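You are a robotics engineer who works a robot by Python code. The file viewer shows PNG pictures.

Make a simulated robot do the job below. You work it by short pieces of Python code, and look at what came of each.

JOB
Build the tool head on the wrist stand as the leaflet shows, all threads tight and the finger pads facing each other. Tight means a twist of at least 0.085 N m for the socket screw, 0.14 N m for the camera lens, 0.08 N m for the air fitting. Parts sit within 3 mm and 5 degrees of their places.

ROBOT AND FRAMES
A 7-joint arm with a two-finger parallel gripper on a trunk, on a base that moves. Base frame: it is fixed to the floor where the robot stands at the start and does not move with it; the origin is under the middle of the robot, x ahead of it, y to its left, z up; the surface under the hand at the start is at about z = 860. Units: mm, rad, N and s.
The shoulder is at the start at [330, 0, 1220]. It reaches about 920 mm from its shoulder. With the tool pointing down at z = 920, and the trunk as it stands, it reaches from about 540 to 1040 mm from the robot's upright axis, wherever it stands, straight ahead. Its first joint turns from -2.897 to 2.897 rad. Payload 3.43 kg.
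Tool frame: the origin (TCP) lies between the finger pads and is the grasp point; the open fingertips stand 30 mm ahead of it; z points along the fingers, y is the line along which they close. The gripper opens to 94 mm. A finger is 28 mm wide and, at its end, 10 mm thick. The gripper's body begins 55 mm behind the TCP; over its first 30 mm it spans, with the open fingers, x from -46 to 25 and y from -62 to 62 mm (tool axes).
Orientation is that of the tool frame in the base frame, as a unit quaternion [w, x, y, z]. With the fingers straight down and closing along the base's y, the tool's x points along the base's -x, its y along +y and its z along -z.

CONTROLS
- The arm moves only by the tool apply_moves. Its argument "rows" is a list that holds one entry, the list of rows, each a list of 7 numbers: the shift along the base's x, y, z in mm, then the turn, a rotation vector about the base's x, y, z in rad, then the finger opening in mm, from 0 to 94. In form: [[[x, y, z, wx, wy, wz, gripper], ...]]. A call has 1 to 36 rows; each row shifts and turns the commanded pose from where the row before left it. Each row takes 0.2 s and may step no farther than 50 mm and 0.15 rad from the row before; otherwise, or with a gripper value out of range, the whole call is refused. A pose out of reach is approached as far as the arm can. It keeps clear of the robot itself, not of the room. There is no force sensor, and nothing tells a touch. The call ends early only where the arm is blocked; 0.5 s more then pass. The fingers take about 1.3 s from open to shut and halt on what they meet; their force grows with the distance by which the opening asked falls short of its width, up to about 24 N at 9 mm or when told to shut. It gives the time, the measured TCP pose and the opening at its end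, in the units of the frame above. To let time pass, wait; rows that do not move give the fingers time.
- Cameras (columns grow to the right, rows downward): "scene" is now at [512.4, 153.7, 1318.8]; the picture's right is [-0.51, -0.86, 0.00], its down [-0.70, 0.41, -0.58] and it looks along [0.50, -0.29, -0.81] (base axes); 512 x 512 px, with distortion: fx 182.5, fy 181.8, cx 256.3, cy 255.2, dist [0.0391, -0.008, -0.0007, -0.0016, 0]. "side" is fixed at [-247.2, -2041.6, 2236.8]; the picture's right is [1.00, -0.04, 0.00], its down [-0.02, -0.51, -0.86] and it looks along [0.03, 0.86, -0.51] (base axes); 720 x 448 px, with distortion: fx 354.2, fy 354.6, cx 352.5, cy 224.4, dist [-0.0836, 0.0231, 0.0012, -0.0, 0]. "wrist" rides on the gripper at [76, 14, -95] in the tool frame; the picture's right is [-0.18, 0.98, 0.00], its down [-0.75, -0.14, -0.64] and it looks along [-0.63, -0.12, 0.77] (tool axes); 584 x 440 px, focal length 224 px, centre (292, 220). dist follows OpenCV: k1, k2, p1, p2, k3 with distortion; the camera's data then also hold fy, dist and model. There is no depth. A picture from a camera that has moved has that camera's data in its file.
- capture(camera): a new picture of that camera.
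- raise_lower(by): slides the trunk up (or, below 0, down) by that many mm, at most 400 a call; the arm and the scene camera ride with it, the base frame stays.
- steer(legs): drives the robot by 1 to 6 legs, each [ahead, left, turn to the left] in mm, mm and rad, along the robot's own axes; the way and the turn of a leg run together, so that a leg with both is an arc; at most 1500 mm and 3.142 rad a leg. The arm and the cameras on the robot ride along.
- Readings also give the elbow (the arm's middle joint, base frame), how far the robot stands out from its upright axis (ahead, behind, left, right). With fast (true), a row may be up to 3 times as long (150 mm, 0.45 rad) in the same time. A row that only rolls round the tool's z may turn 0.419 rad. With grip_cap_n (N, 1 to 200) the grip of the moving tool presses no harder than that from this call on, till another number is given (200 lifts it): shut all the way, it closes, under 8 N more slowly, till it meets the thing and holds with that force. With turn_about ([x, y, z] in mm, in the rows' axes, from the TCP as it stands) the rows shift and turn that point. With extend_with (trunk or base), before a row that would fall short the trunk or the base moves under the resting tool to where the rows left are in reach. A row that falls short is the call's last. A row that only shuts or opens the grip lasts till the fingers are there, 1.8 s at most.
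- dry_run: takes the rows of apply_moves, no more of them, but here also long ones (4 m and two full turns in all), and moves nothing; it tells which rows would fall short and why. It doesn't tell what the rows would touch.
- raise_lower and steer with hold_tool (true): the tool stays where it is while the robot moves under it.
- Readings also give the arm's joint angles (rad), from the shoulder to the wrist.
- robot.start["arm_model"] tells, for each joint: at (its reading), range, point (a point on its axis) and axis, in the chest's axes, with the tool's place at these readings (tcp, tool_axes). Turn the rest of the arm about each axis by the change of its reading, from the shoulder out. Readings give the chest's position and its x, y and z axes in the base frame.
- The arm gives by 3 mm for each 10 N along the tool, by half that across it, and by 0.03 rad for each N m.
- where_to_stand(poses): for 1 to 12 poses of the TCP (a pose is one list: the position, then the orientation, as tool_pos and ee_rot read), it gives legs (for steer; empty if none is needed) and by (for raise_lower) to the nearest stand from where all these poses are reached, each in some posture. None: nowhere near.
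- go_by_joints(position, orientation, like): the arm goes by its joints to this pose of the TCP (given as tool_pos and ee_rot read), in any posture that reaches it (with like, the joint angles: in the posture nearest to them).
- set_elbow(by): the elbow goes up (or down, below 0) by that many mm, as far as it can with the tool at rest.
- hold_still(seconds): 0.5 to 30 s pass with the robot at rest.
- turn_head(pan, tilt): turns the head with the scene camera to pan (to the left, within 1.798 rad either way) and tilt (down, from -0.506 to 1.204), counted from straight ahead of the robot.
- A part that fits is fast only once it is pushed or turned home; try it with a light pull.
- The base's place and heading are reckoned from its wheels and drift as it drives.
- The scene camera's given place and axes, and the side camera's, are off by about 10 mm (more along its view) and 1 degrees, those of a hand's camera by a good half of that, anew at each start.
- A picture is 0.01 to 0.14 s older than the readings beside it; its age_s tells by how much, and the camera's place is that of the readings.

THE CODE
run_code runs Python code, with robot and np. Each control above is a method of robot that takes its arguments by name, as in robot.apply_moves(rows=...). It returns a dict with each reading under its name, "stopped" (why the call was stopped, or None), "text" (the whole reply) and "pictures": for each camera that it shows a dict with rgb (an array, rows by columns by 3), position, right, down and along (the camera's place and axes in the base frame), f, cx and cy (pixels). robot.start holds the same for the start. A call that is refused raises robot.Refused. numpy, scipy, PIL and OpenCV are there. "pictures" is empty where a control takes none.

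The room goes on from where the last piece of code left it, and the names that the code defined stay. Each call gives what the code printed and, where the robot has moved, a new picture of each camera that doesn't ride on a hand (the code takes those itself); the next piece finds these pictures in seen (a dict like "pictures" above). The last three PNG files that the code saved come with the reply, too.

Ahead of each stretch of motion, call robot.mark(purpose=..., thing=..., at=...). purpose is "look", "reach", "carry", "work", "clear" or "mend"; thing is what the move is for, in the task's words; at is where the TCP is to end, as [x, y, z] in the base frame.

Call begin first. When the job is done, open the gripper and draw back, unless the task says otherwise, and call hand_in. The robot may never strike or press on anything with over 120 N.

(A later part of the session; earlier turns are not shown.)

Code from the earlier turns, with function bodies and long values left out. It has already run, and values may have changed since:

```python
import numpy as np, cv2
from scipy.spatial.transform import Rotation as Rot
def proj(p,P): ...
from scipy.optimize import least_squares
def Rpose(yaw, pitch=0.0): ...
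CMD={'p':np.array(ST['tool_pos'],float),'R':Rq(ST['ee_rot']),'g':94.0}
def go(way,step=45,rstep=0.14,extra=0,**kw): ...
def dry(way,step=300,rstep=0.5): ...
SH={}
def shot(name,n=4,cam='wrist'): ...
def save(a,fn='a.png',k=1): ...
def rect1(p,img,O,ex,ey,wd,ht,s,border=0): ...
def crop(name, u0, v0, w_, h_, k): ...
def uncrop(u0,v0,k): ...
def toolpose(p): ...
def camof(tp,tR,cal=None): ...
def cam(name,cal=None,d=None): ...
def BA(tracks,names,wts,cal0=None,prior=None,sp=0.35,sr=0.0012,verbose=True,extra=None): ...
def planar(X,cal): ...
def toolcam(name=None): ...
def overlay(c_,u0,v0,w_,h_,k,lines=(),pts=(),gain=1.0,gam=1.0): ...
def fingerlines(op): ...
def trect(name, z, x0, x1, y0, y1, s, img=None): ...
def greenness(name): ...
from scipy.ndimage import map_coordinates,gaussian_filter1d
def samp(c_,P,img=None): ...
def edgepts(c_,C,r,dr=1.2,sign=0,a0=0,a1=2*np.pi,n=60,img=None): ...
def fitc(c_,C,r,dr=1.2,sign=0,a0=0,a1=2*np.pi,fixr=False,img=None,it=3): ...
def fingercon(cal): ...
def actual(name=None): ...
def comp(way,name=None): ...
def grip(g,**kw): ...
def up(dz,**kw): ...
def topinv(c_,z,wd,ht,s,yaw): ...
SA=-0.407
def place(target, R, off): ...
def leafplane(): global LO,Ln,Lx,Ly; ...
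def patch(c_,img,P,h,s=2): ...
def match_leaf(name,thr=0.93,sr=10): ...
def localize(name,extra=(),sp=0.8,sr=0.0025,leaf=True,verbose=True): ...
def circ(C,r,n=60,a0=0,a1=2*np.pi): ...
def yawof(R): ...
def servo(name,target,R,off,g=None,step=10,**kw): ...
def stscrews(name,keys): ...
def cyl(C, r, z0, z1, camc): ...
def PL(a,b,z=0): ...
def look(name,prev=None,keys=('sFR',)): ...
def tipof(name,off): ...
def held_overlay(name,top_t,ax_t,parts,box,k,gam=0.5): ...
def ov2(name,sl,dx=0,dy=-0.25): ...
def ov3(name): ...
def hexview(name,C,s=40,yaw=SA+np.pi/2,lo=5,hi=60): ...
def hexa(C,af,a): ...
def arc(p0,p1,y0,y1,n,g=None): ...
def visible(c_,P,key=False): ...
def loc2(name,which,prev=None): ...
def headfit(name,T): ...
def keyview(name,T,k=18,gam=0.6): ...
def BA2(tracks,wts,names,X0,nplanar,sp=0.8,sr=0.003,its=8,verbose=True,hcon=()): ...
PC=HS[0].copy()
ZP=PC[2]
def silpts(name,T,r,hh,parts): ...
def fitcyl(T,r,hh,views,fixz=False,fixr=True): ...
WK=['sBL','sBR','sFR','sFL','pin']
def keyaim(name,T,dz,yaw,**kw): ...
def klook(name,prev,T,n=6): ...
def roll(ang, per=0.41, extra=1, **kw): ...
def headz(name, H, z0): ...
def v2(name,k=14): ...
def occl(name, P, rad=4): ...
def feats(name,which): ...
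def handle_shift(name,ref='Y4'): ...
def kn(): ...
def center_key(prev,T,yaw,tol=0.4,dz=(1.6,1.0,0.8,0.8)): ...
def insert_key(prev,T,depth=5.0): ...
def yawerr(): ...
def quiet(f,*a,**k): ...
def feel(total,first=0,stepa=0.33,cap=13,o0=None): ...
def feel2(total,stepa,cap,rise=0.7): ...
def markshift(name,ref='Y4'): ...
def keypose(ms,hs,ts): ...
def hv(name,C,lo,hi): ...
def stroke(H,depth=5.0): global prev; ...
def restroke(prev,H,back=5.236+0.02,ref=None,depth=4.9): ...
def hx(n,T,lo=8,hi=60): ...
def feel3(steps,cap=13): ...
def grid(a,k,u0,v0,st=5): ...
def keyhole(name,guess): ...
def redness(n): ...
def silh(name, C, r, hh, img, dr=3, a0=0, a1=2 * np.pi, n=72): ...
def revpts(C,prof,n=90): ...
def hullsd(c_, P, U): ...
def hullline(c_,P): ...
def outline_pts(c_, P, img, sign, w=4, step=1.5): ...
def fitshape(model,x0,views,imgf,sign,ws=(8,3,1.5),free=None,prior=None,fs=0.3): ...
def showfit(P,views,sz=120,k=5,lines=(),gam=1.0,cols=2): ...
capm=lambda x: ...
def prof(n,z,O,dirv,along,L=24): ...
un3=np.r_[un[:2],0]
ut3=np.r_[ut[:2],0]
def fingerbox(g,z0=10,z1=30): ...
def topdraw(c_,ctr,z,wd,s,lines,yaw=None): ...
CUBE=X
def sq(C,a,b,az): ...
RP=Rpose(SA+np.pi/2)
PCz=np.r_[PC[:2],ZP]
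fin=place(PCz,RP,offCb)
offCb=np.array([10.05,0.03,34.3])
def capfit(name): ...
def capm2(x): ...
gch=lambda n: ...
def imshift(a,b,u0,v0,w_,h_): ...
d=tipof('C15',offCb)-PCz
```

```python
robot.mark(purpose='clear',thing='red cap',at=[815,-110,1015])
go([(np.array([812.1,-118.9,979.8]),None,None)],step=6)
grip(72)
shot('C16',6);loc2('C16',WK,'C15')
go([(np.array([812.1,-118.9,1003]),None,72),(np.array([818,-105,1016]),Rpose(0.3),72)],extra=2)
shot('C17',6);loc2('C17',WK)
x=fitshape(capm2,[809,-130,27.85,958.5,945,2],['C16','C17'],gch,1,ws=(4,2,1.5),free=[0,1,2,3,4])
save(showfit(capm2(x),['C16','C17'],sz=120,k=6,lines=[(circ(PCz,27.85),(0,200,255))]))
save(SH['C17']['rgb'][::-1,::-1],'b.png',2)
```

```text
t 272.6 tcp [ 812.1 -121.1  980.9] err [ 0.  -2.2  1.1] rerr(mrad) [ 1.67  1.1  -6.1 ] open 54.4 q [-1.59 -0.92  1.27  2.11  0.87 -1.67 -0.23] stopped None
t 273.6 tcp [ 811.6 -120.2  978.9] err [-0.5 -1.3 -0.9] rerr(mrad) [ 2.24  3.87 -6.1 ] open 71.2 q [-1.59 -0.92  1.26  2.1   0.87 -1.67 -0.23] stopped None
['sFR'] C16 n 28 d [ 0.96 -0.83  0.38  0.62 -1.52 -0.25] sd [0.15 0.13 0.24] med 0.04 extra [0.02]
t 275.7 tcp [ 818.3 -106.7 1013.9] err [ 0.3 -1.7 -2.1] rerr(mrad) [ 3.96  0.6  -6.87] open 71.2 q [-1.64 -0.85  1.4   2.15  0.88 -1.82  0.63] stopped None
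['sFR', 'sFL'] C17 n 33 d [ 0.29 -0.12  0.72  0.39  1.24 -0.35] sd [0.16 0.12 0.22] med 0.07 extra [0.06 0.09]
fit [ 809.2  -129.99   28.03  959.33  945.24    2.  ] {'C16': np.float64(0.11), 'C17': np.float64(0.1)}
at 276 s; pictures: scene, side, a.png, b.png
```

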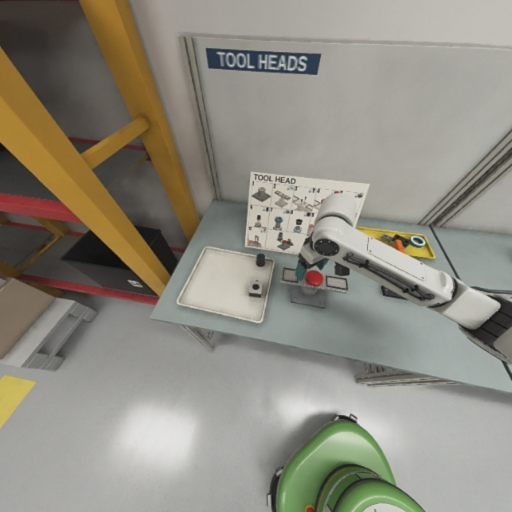

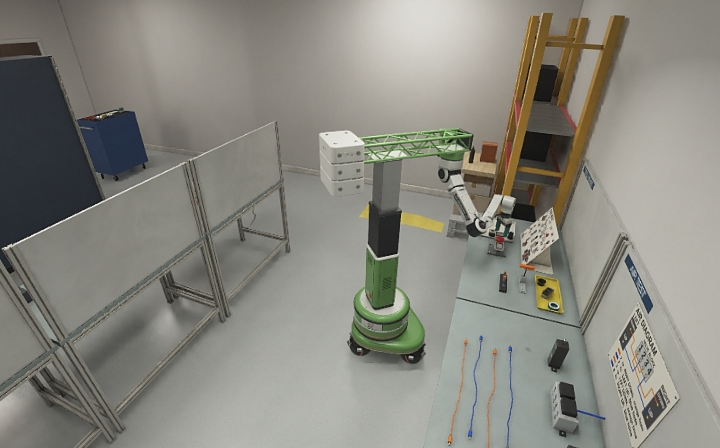

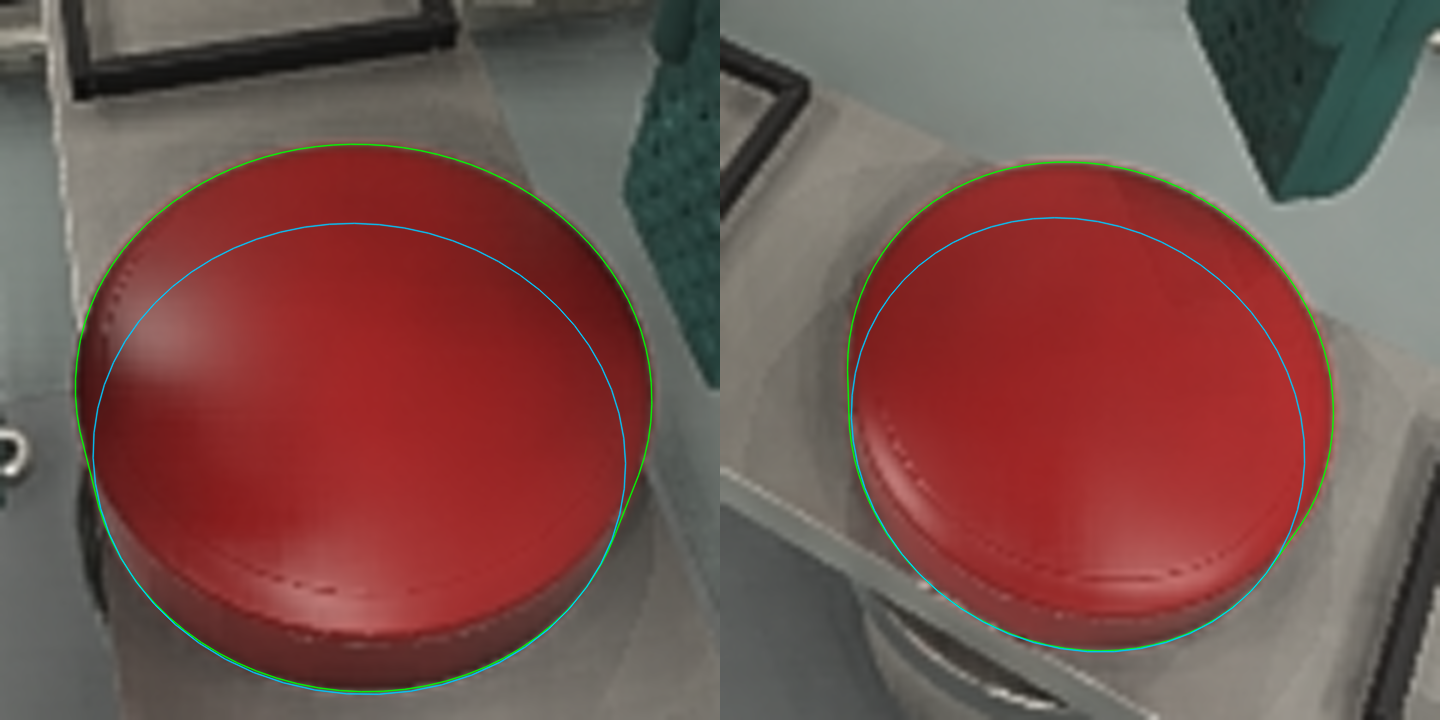

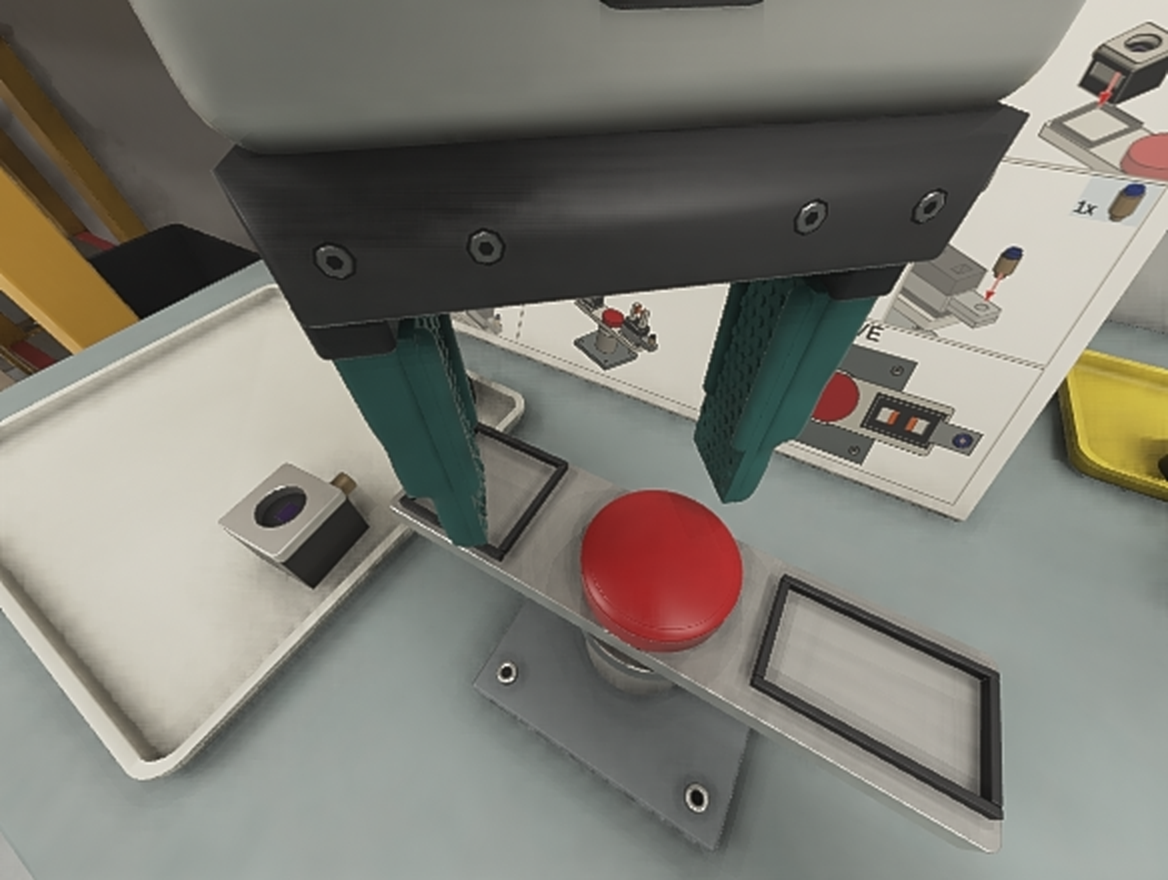

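```python
robot.mark(purpose='work',thing='red cap',at=[809.1,-130.1,989])
R3=Rpose(0.3);pc=np.r_[PC[:2]+[-0.6,2.2],0]
go([(pc+[2,5,1006],R3,10),(pc+[0,0,996],R3,6)],step=8,extra=2)
go([(pc+[0,0,987.3],R3,6)],step=4,extra=2)
shot('C18',6);loc2('C18',WK,'C17');print(cam('C18')['tp'])
go([(pc+[0,0,976.5],R3,6)],step=3,extra=3)
shot('C19',6);loc2('C19',WK,'C18');print(cam('C19')['tp'])
for n in ['C18','C19']:
    x=fitshape(capm2,[809.2,-130,28.03,959.33,945.24,2],[n],gch,1,ws=(2,1.5),free=[0,1])
save(np.hstack([crop('C18',235,190,140,140,5),crop('C19',235,190,140,140,5)]))
```

```text
t 277.2 tcp [ 808.5 -130.1  995.3] err [-0.01 -2.18 -0.7 ] rerr(mrad) [ 5.93  0.9  -6.87] open 6.0 q [-1.55 -0.85  1.33  2.14  0.84 -1.77  0.57] stopped None
t 278.3 tcp [ 808.7 -129.8  992. ] err [ 0.19 -1.88  4.7 ] rerr(mrad) [ 1.98  0.3  -4.89] open 5.8 q [-1.55 -0.84  1.33  2.13  0.84 -1.77  0.56] stopped None
['sFR', 'sFL'] C18 n 30 d [ 0.96  0.11  0.24  0.01  2.23 -0.35] sd [0.15 0.14 0.22] med 0.07 extra [0.32 0.24]
[ 809.15 -130.07  992.73]
t 279.8 tcp [ 808.7 -129.9  991.9] err [ 0.19 -1.98 15.4 ] rerr(mrad) [ 2.28 -1.68 -4.89] open 5.8 q [-1.55 -0.84  1.33  2.13  0.83 -1.77  0.56] stopped None
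['sFR', 'sFL'] C19 n 30 d [0.52 0.07 0.47 0.47 1.75 0.7 ] sd [0.15 0.14 0.21] med 0.05 extra [0.05 0.08]
[ 808.68 -130.21  992.86]
fit [ 809.7  -129.89   28.03  959.33  945.24    2.  ] {'C18': np.float64(0.11)}
fit [ 809.36 -129.94   28.03  959.33  945.24    2.  ] {'C19': np.float64(0.12)}
at 280 s; pictures: scene, side, a.png
```

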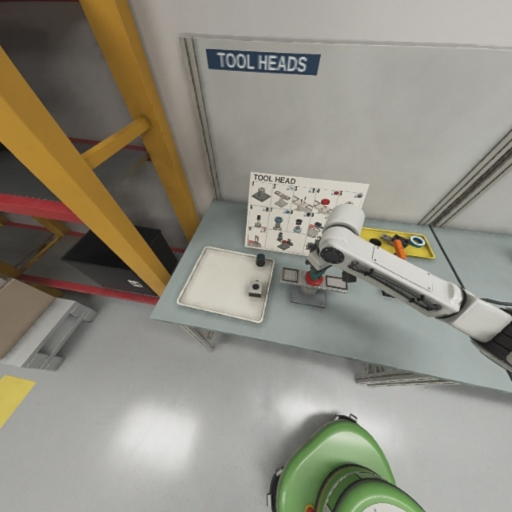

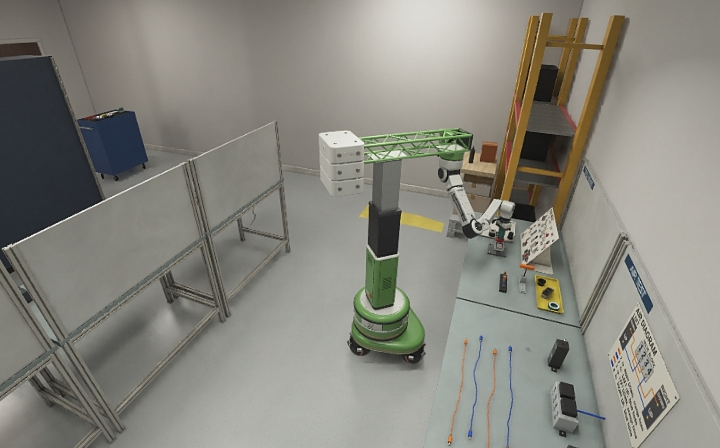

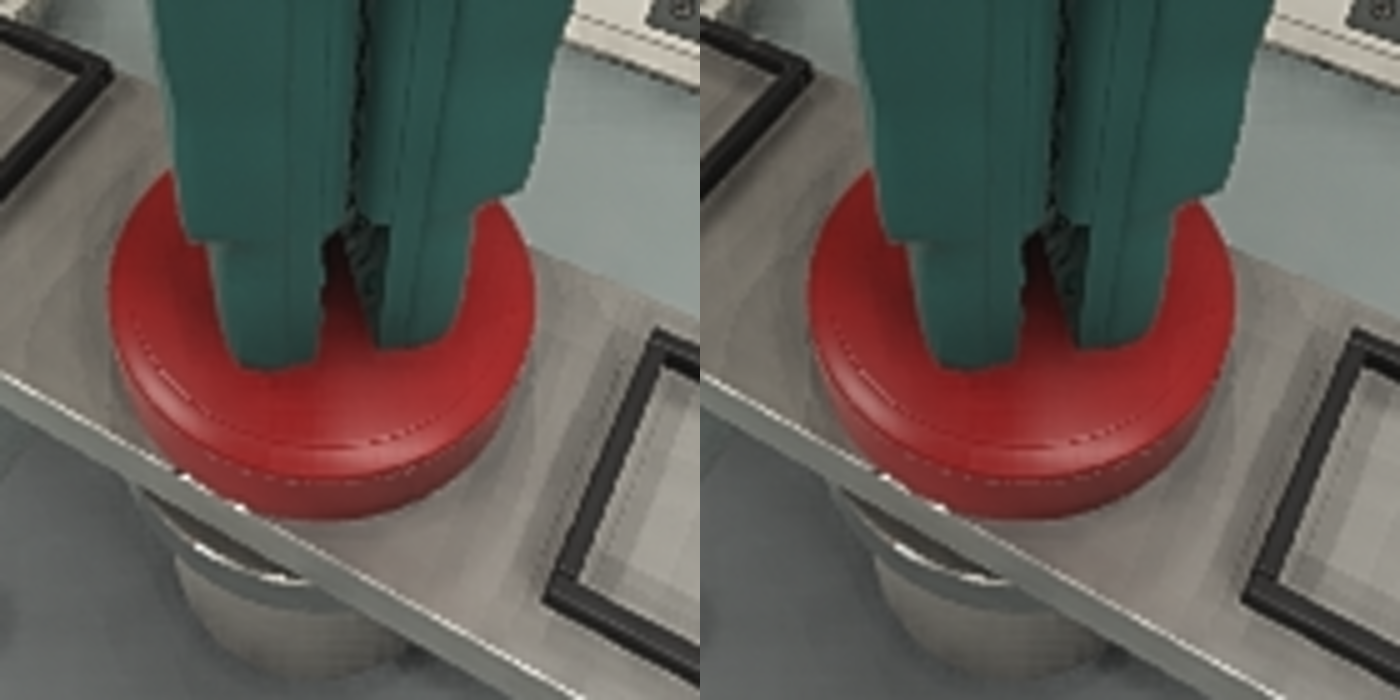

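```python
AZC=SA+0.05;RQ=Rpose(AZC);offQ=np.array([0,0,8.0]);gq=place(CUBE,RQ,offQ)
robot.mark(purpose='reach',thing='camera',at=gq.round(1).tolist())
way=[(pc+[0,0,998],R3,20),(pc+[6,25,1012],Rpose(0.2),56),(np.array([836,15,1008.]),Rpose(-0.25),58),(gq+[-1,0,70],RQ,58),(gq+[-0.7,2,30],RQ,58)]
dry(way)
go(way[:1],step=11);go(way[1:],extra=2)
shot('D1',6);localize('D1');c_=cam('D1');print(c_['tp']-gq)
save(SH['D1']['rgb'][::-1,::-1],'a.png',2)
save(topdraw(c_,CUBE,CUBE[2],90,8,[sq(CUBE,44,44,AZC),circ(CUBE,12.6)]+[(c_['tp']+b@c_['tR'].T,(255,0,0)) for b in fingerbox(58)]),'b.png')
```

```text
5 every row is in reach
t 281.0 tcp [ 809.5 -128.8  997.8] err [ 0.99 -0.88 -0.2 ] rerr(mrad) [ 2.28 -1.68 -4.89] open 19.6 q [-1.55 -0.85  1.34  2.14  0.84 -1.78  0.57] stopped None
t 283.0 tcp [844.   60.8 941.4] err [ 0.4  -2.91  0.88] rerr(mrad) [ 6.61  2.87 -4.85] open 57.8 q [-2.12 -0.78  1.41  1.85  0.78 -1.66  1.53] stopped None
no points
[-0.07 -1.12 30.76]
at 283 s; pictures: scene, side, a.png, b.png
```

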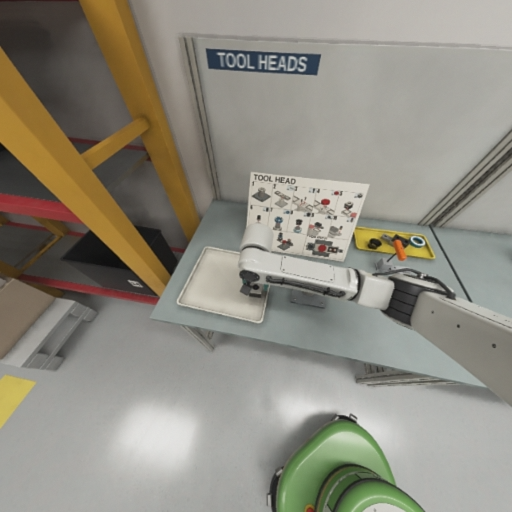

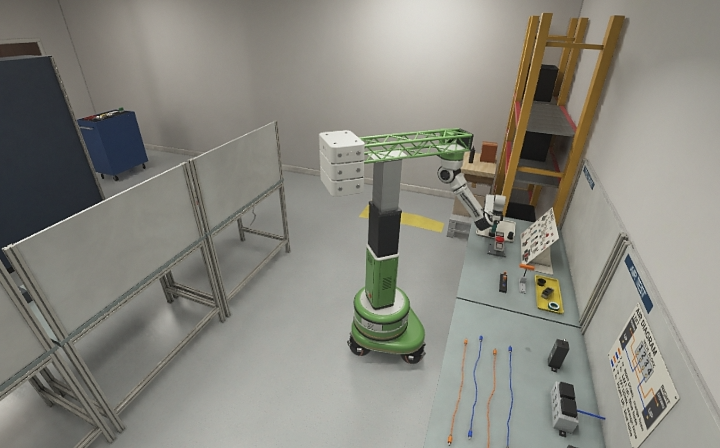

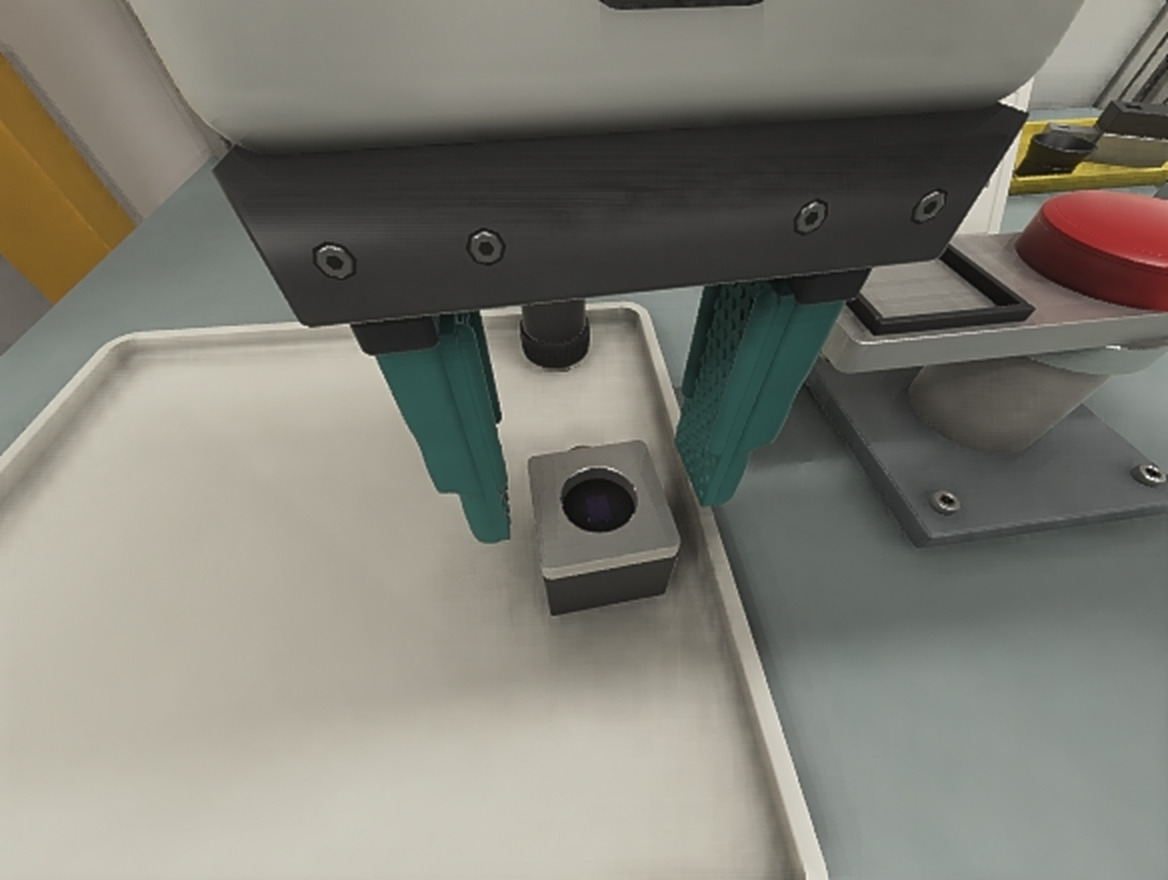

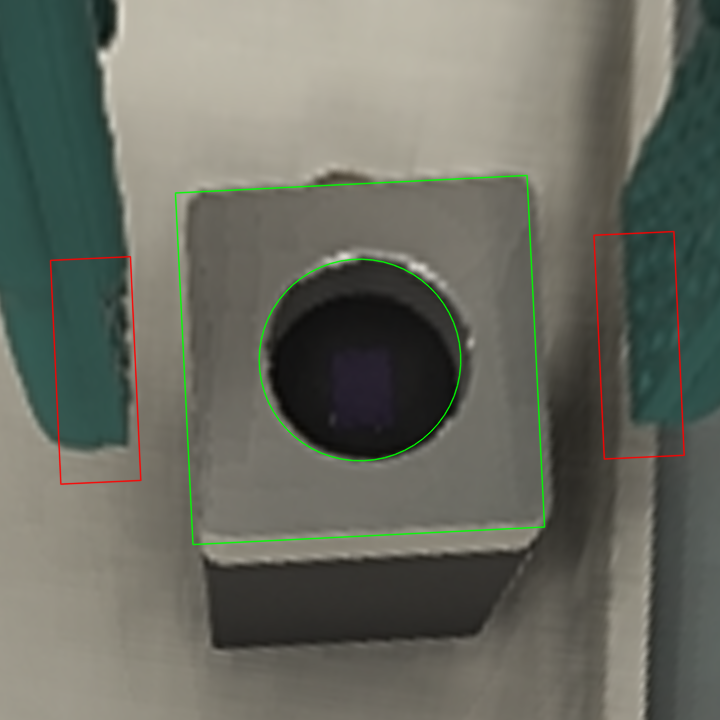

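```python
go([(CMD['p']+[0.2,0,-30],None,None)],step=15,extra=1)
shot('D2',4)
grip(0)
shot('D3',6)
for n in ['D2','D3']:
    loc2(n,['sFL','sFR'])
    c_=cam(n);C,r,e=fitc(c_,CUBE,12.6,1.5,1,a0=SA+1.5,a1=SA+4.8);print(C,r,e,c_['tR'].T@(C-c_['tp']),c_['tp'])
save(crop('D3',200,150,200,180,5))
```

```text
t 284.0 tcp [843.8  61.3 909.5] err [ 0.   -2.41 -1.02] rerr(mrad) [ 3.94 -0.71 -2.89] open 57.8 q [-2.13 -0.76  1.37  1.78  0.75 -1.59  1.51] stopped None
t 285.3 tcp [843.4  61.8 909.3] err [-0.4  -1.91 -1.22] rerr(mrad) [ 6.26  0.9  -2.89] open 43.7 q [-2.13 -0.76  1.37  1.78  0.75 -1.59  1.51] stopped None
['sFL'] D2 n 0 d [ 0.03 -0.05  0.07 -0.11  0.03  0.07] sd [0.31 0.67 0.54] med 0.0 extra [0.]
[843.02  61.23 902.52] 12.516707120410492 0.06184107277070969 [ 1.91 -0.28  7.86] [844.91  60.78 910.38]
['sFL'] D3 n 0 d [ 0.33  0.12 -0.16  0.24 -0.21  0.34] sd [0.31 0.68 0.54] med 0.0 extra [0.]
[843.31  61.92 902.52] 12.677189490151397 0.05634471987412647 [ 1.5  -0.11  7.45] [844.76  61.46 909.97]
at 285 s; pictures: scene, side, a.png
```

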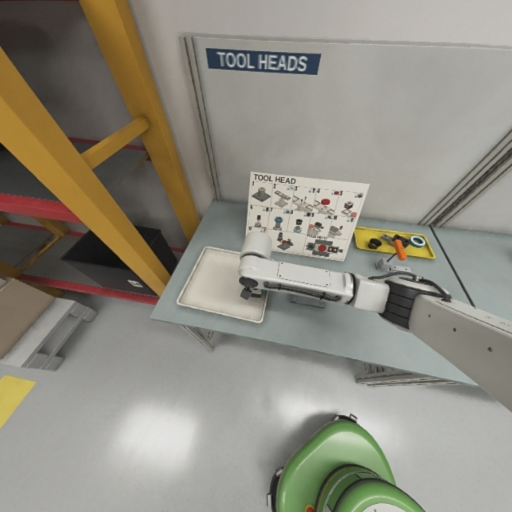

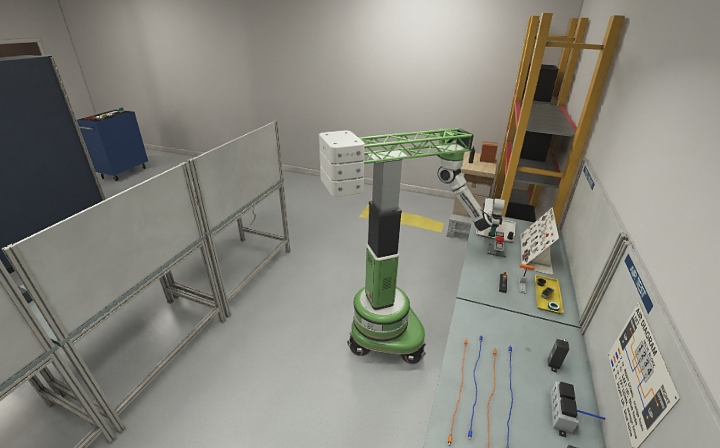

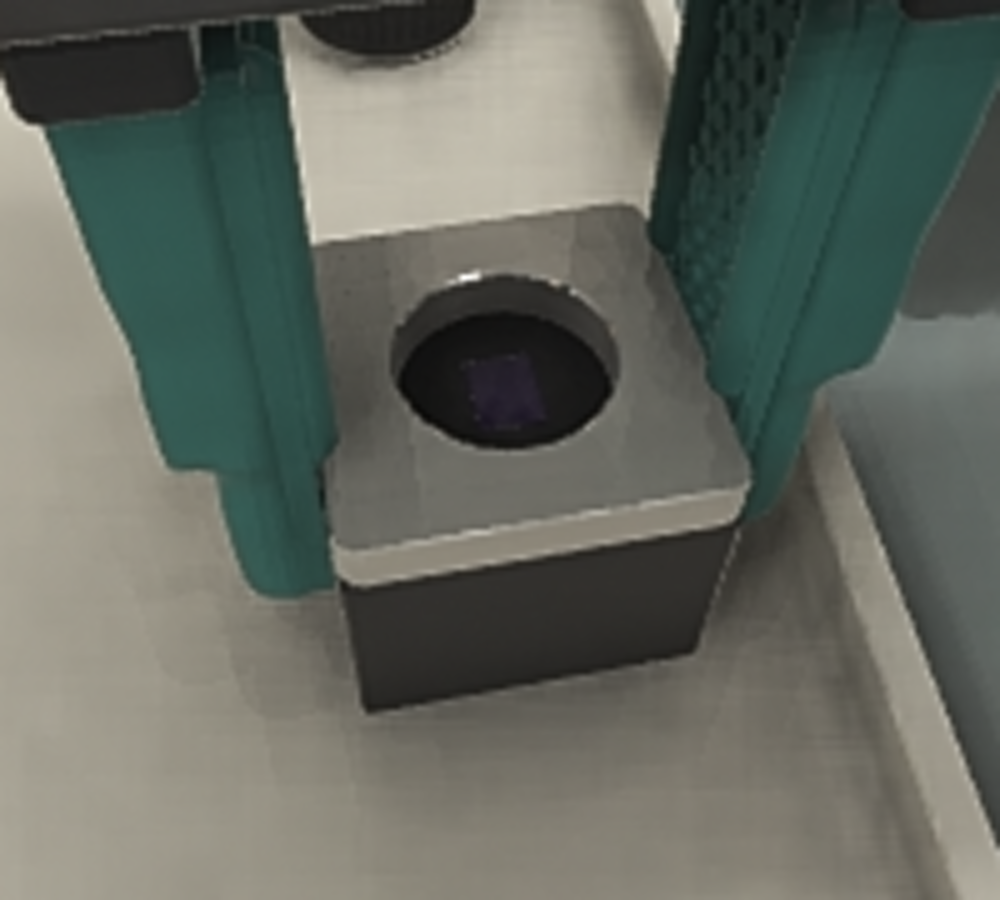

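```python
vs=['P4','C17','Z68','Z69','D1','C4','B4','Z1']
ims=[topdraw(cam(n),PL(0,78,0),ZP+4,70,5,[sq(PL(0,78,0),50,50,SA),sq(PL(0,78,0),44,44,SA)]) for n in vs]
save(np.vstack([np.hstack(ims[:4]),np.hstack(ims[4:])]))
c_=cam('D1');u=np.array([583,439])-proj(c_,PL(0,78,0))[0]
save(overlay(c_,int(u[0]-70),int(u[1]-35),140,70,8,[],gam=0.6),'b.png')
```

```text
at 285 s; pictures: a.png, b.png
```

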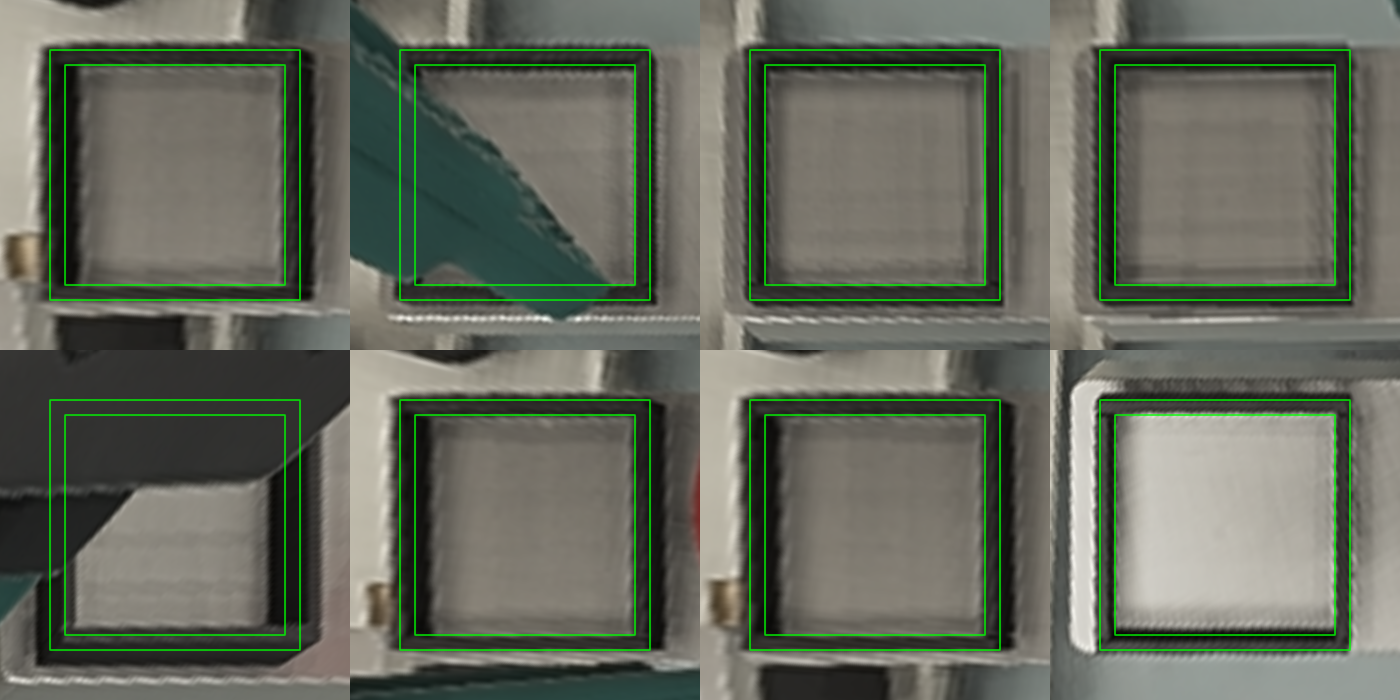

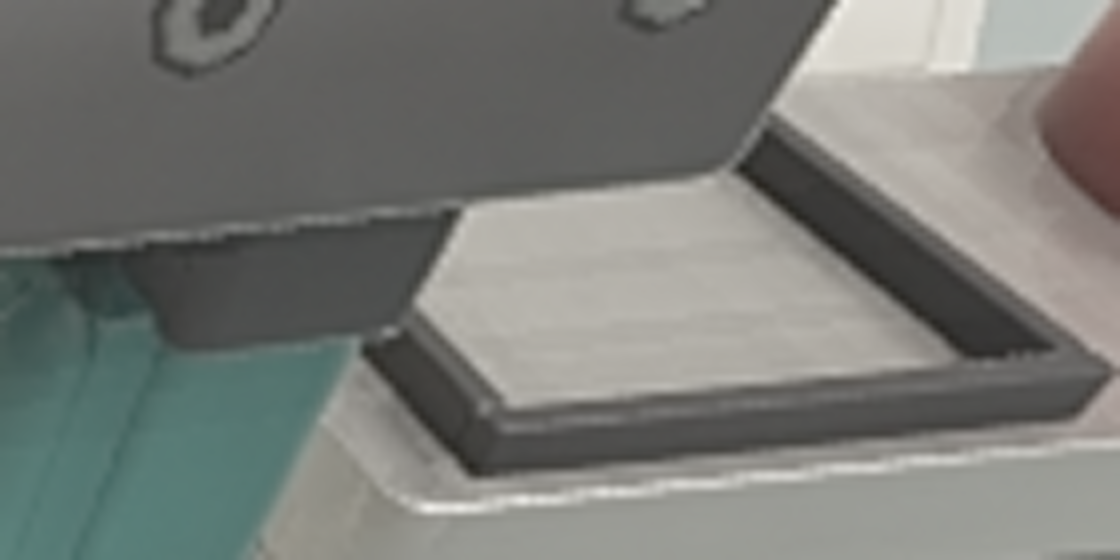

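```python
def segpts(c_,img,A,B,out,sign,w,n=14,trim=0.12):
    # edge points along the 3D segment A-B; 'out' = 3D direction in which img rises (sign=1) or falls (-1)
    t=np.linspace(trim,1-trim,n);P=A+(B-A)*t[:,None];Q=proj(c_,P);Tn=Q[-1]-Q[0];Tn/=np.linalg.norm(Tn);N=np.array([Tn[1],-Tn[0]])
    if (proj(c_,P[n//2]+out*0.5)[0]-Q[n//2])@N<0: N=-N
    rs=np.arange(-w,w+.01,0.05);S=Q[:,None]+N*rs[None,:,None]
    ins=(S[...,0].min(1)>1)&(S[...,0].max(1)<582)&(S[...,1].min(1)>1)&(S[...,1].max(1)<438)
    g=gaussian_filter1d(map_coordinates(img,[S[...,1],S[...,0]],order=3,mode='nearest'),8,axis=1,order=1,mode='nearest')*20;g=np.abs(g) if sign==0 else g*sign
    i=g.argmax(1);ok=(i>3)&(i<len(rs)-4)&ins
    return (Q+N*rs[i][:,None])[ok],g.max(1)[ok]
def fitsegs(model,x0,cams,ws=(2.5,1.5,1.2),free=None,gmin=4,prior=None,imgf=None,verbose=True,fs=0.25):
    # model(x,c_) -> list of (A,B,out,sign)
    x=np.array(x0,float);free=list(range(len(x))) if free is None else free
    ims={n:(c_['rgb'].mean(2) if imgf is None else imgf(c_)) for n,c_ in cams.items()}
    for w in ws:
        E={}
        for n,c_ in cams.items():
            E[n]=[]
            for s in model(x,c_):
                U,g=segpts(c_,ims[n],*s,w);E[n].append(U[g>gmin])
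        def res(xx):
            o={}
            for n,c_ in cams.items():
                r_=[np.zeros(0)]
                for s,U in zip(model(xx,c_),E[n]):
                    if len(U)<3: continue
                    a,b=proj(c_,[s[0],s[1]]);t=(b-a)/np.linalg.norm(b-a);r_.append((U-a)@np.array([t[1],-t[0]]))
                o[n]=np.concatenate(r_)
            return o
        def f(y):
            xx=x.copy();xx[free]=y;o=list(res(xx).values())
            if prior is not None: o.append(prior(xx))
            return np.concatenate(o)
        s_=least_squares(f,x[free],loss='cauchy',f_scale=fs,x_scale='jac');x[free]=s_.x
    if verbose: print('fit',np.round(x,3).tolist(),{n:(len(r),float(np.median(np.abs(r)).round(2))) for n,r in res(x).items() if len(r)})
    return x
def framemodel(x,c_):
    a0,b0,ha,hb,wall,h,az=x;C=PL(a0,b0,0);u=np.array([np.cos(SA+az),np.sin(SA+az),0]);v=np.array([-u[1],u[0],0]);Z=np.array([0,0,1.]);S=[]
    for nrm,d_,tn,l in [(u,ha,v,hb),(-u,ha,v,hb),(v,hb,u,ha),(-v,hb,u,ha)]:
        side=(c_['position']-(C+nrm*d_))@nrm
        zi=0 if side<0 else h;zo=h if (c_['position']-(C+nrm*(d_+wall)))@nrm<0 else 0
        S.append((C+nrm*d_-tn*l*0.9+Z*zi,C+nrm*d_+tn*l*0.9+Z*zi,-nrm,1))
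        S.append((C+nrm*(d_+wall)-tn*l+Z*zo,C+nrm*(d_+wall)+tn*l+Z*zo,nrm,1))
    return S
vs=['P4','Z68','Z69','C4','B4','Z1','C9','Z5','Z10','Z28']
xs=fitsegs(framemodel,[0,78,22.3,22.3,3,5,0],{n:cam(n) for n in vs})
vs2=['P4','Z68','Z69','C4','B4','C17','C9','Z5','C19','Z64']
ims=[topdraw(cam(n),PL(0,-76,0),ZP+5,90,4,[sq(PL(0,-76,0),36,66,SA)]) for n in vs2[:8]]
save(np.vstack([np.hstack(ims[:4]),np.hstack(ims[4:])]))
```

```text
fit [0.136, 78.455, 22.773, 22.733, 2.442, 5.068, -0.0] {'P4': (112, 0.23), 'Z68': (112, 0.16), 'Z69': (112, 0.15), 'C4': (112, 0.25), 'B4': (112, 0.25), 'Z1': (112, 0.2), 'C9': (112, 0.25), 'Z5': (104, 0.28), 'Z10': (112, 0.25), 'Z28': (105, 0.2)}
at 285 s; pictures: a.png
```

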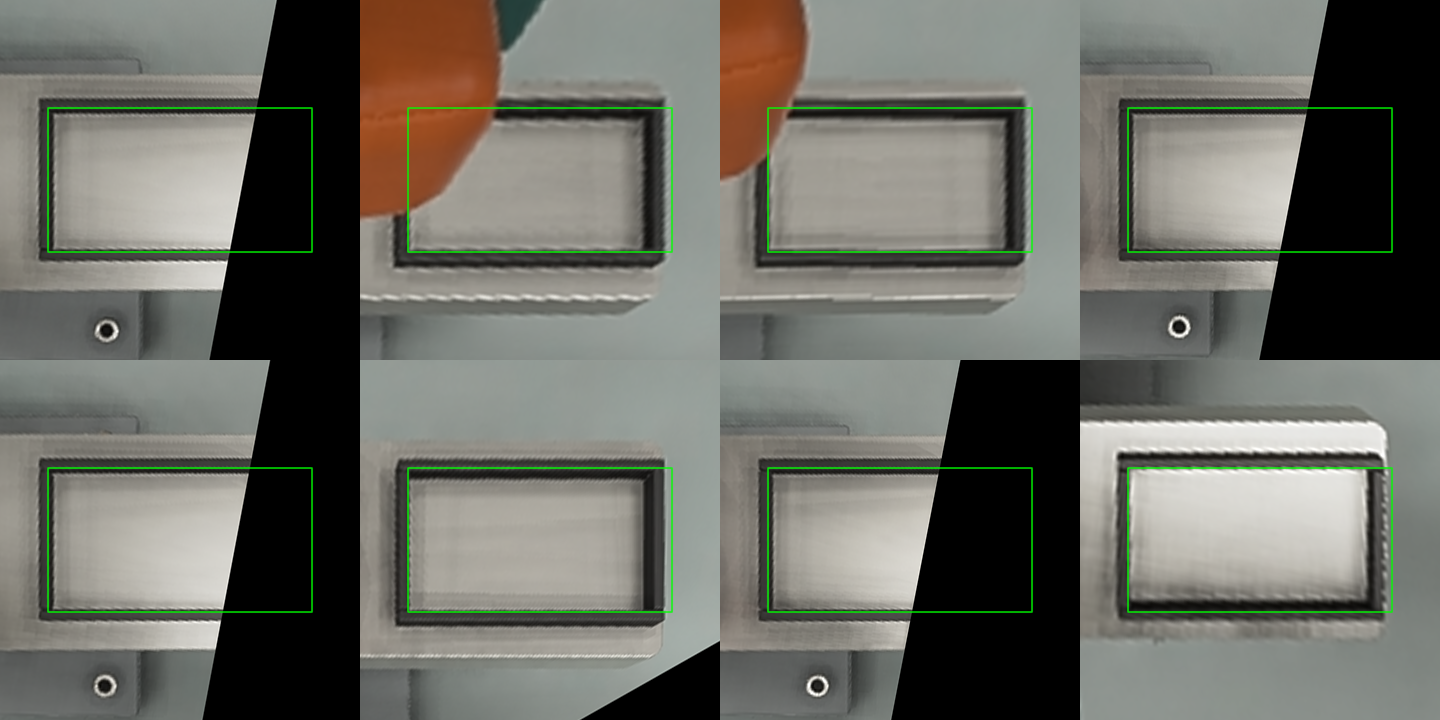

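```python
xl=fitsegs(framemodel,[0,-73,18,30,2.5,5,0],{n:cam(n) for n in ['P4','Z69','C4','B4','C17','C9','Z5','C19','C18','Z1']})
def cubemodel(x,c_):
    # tool frame: top centre (x,y,z), turn about z, tilt about y; half size hs, height H
    cx,cy,cz,az,ty,hs,H=x;R=Rot.from_rotvec([0,ty,0]).as_matrix()@Rot.from_rotvec([0,0,az]).as_matrix();F=lambda *p:np.array([cx,cy,cz])+R@np.array(p,float);X_,Y_,Z_=R.T
    S=[(F(-hs,-hs+3,0),F(-hs,hs-8,0),-X_,0),(F(hs,-hs,H),F(hs,hs,H),X_,1),(F(hs,hs,9),F(hs,hs,H),Y_,1),(F(hs,-hs,22),F(hs,-hs,H),-Y_,1),(F(hs,-hs+3,0),F(hs,hs-3,0),X_,0),(F(14,-hs,0),F(hs-2,-hs,0),-Y_,0),(F(-hs+2,-hs,0),F(-15,-hs,0),-Y_,0)]
    return S
xq=fitsegs(cubemodel,[1.5,-0.1,7.45,0,0,21.9,39.5],{'D3':toolcam('D3')},free=[0,1,2,3,6])
xq2=fitsegs(cubemodel,[1.5,-0.1,7.45,0,0,21.9,39.5],{'D3':toolcam('D3')},free=[0,1,3,5,6])
c_=toolcam('D3');save(overlay(c_,245,175,120,130,7,[(np.array(s[:2]),(0,255,0)) for s in cubemodel(xq,c_)]))
```

```text
fit [0.205, -72.699, 17.63, 29.407, 2.617, 4.8, 0.001] {'P4': (78, 0.15), 'Z69': (107, 0.2), 'C4': (70, 0.15), 'B4': (77, 0.1), 'C17': (112, 0.15), 'C9': (68, 0.1), 'Z5': (112, 0.25), 'C19': (112, 0.19), 'C18': (112, 0.41), 'Z1': (72, 0.3)}
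fit [0.138, -0.356, 8.76, -0.003, 0.0, 21.9, 41.151] {'D3': (97, 0.15)}
fit [1.189, -0.089, 7.45, -0.003, 0.0, 21.609, 40.597] {'D3': (97, 0.16)}
at 285 s; pictures: a.png
```

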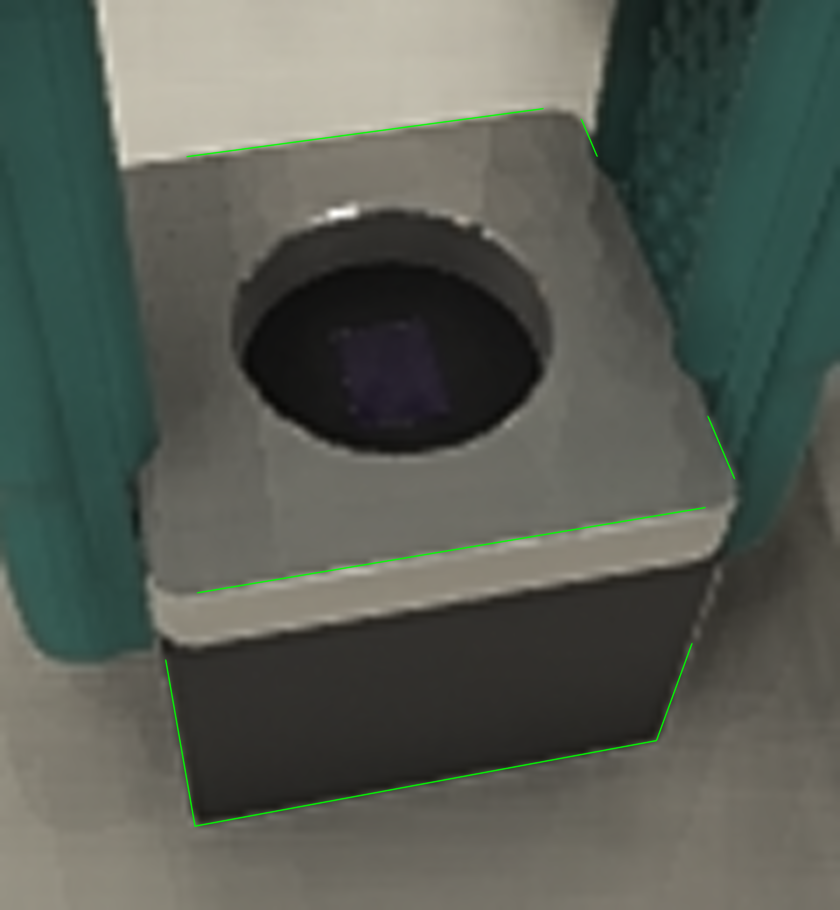

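```python
offQb=np.array([0.5,-0.2,49.0]);SQ=PL(0.14,78.45,0);RPq=Rpose(SA+np.pi/2-0.003+0.005)
fin=place(SQ,RPq,offQb);robot.mark(purpose='carry',thing='camera',at=fin.round(1).tolist())
p0=CMD['p'].copy()
way=[(p0+[0,0,25],None,None),(p0+[0,-8,85],Rpose(0.05),None),(np.array([842,0,1022.]),Rpose(0.65),None),(fin+[-0.5,5,26],RPq,None),(fin+[-0.6,2.2,9.5],RPq,None)]
go(way,extra=2)
shot('D4',6);loc2('D4',WK,'C4');c_=cam('D4')
def rep_(name,off,tgt,R):
    d=tipof(name,off)-tgt;c_=cam(name);print('d',d.round(2),'n,t',round(d@un3,2),round(d@ut3,2),'rot mrad',(1000*Rot.from_matrix(c_['tR']@R.T).as_rotvec()).round(1),'zerr',round(c_['tp'][2]-CMD['p'][2],2));return d
d=rep_('D4',offQb,SQ,RP)
save(SH['D4']['rgb'][::-1,::-1],'a.png',2)
fr=lambda z,h:(sq(SQ+[0,0,z],2*h,2*h,SA),(0,200,255))
save(overlay(c_,245,175,120,140,7,[(np.array(s[:2])@c_['tR'].T+c_['tp'],(0,255,0)) for s in cubemodel(xq,c_)]+[fr(5,22.7),fr(0,25.2)],gam=0.7),'b.png')
```

```text
t 288.6 tcp [ 840.3  -58.1 1003. ] err [ 0.59 -2.7   0.03] rerr(mrad) [ 1.71  8.31 -8.1 ] open 43.7 q [-1.82 -0.98  1.35  2.07  0.95 -1.68 -0.07] stopped None
['sFL'] D4 n 37 d [-0.05 -0.04  0.17  1.63 -0.17  1.31] sd [0.1  0.15 0.19] med 0.05 extra [0.03]
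d [-0.26 -0.17  9.39] n,t -0.17 -0.26 rot mrad [-0.9  8.3 -6.2] zerr -0.11
at 289 s; pictures: scene, side, a.png, b.png
```

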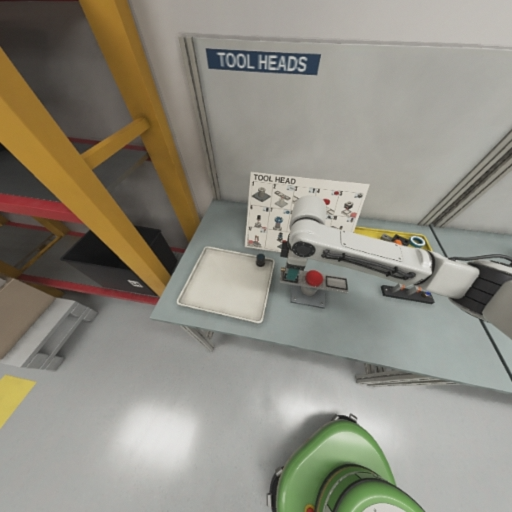

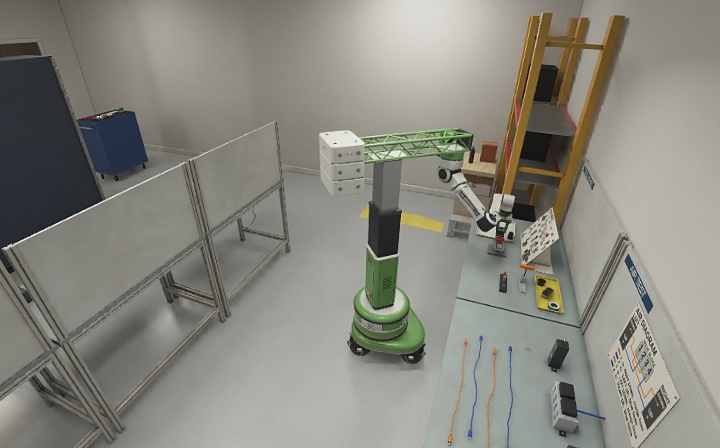

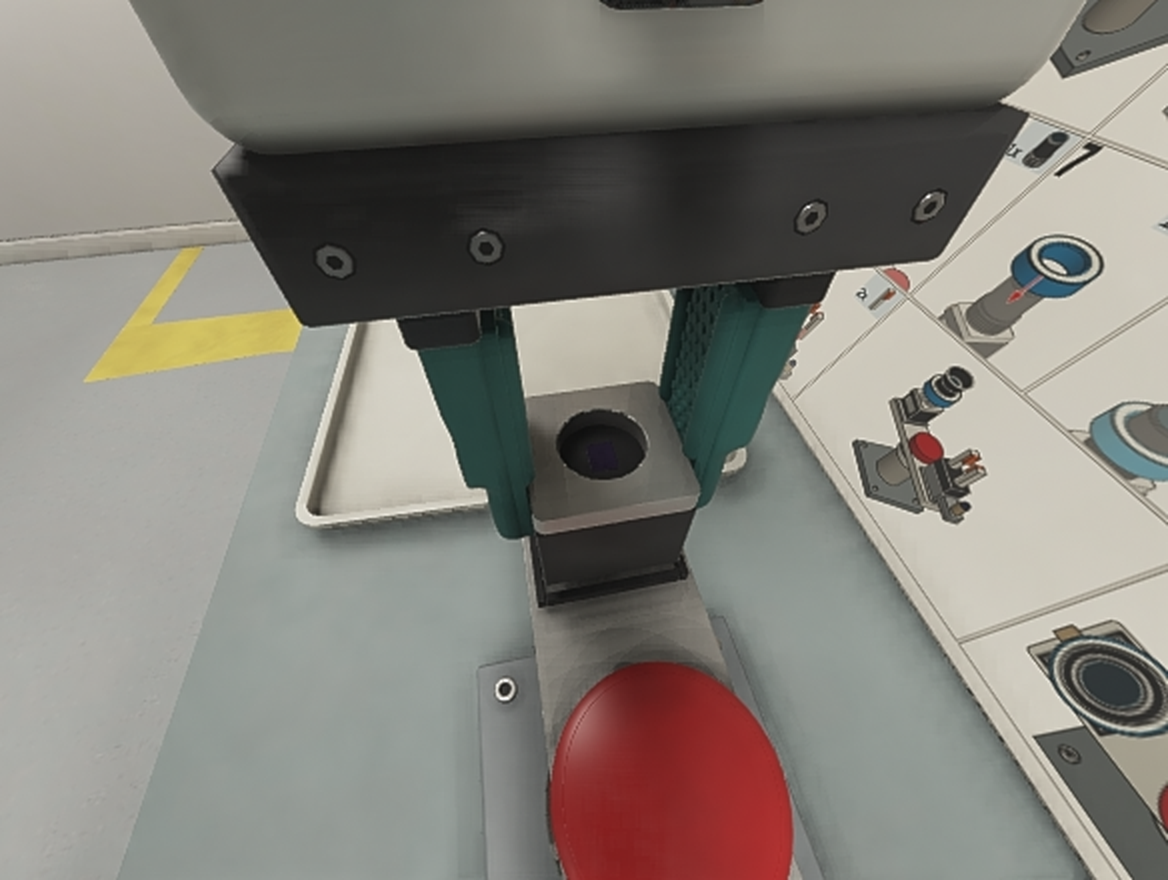

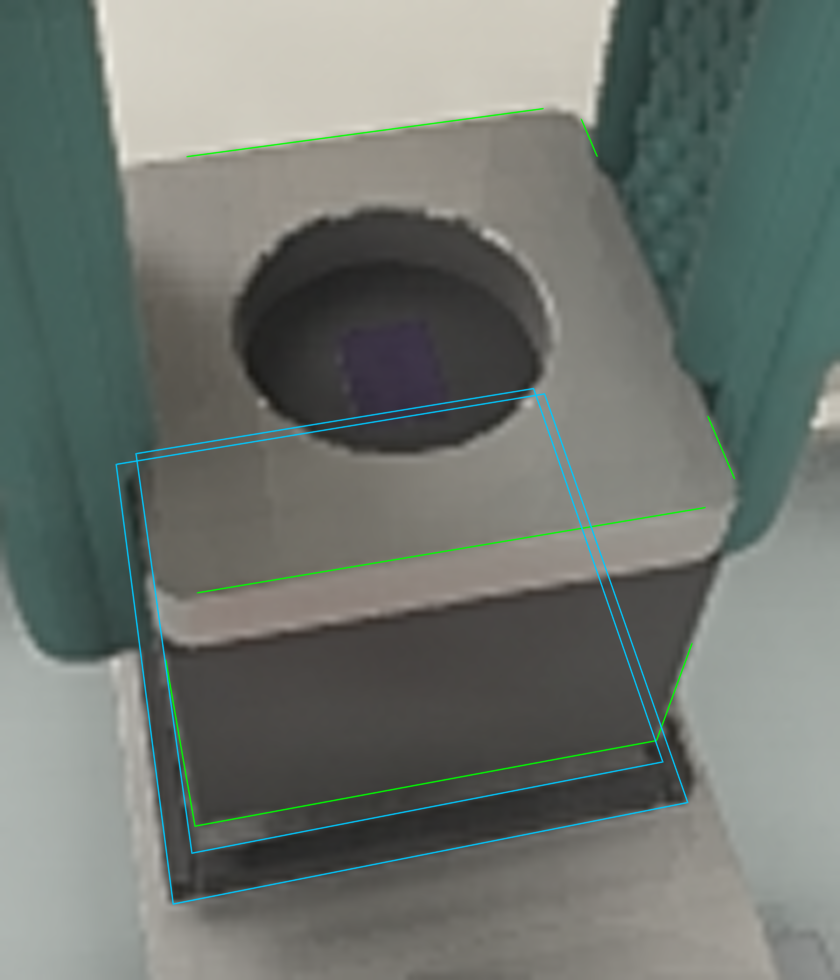

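```python
go([(CMD['p']+[0.1,0.1,-(d[2]+1.5)],None,None)],extra=2,step=3)
shot('D5',6);loc2('D5',WK,'D4');c_=cam('D5');d=rep_('D5',offQb,SQ,RP)
save(overlay(c_,245,175,120,140,7,[(np.array(s[:2])@c_['tR'].T+c_['tp'],(0,255,0)) for s in cubemodel(xq,c_)]+[fr(5,22.7),fr(0,25.2)],gam=0.7),'b.png')
```

```text
t 289.9 tcp [839.5 -56.5 993.8] err [-0.31 -1.2   1.71] rerr(mrad) [ -1.63   6.11 -10.87] open 43.7 q [-1.82 -0.97  1.33  2.05  0.94 -1.66 -0.07] stopped None
['sFL'] D5 n 32 d [ 0.32  0.05 -0.06 -1.13  1.2   0.59] sd [0.1  0.14 0.2 ] med 0.04 extra [0.]
d [-0.14  0.33  0.52] n,t -0.26 0.25 rot mrad [-0.9  6.  -7.2] zerr 1.91
at 290 s; pictures: scene, side, b.png
```

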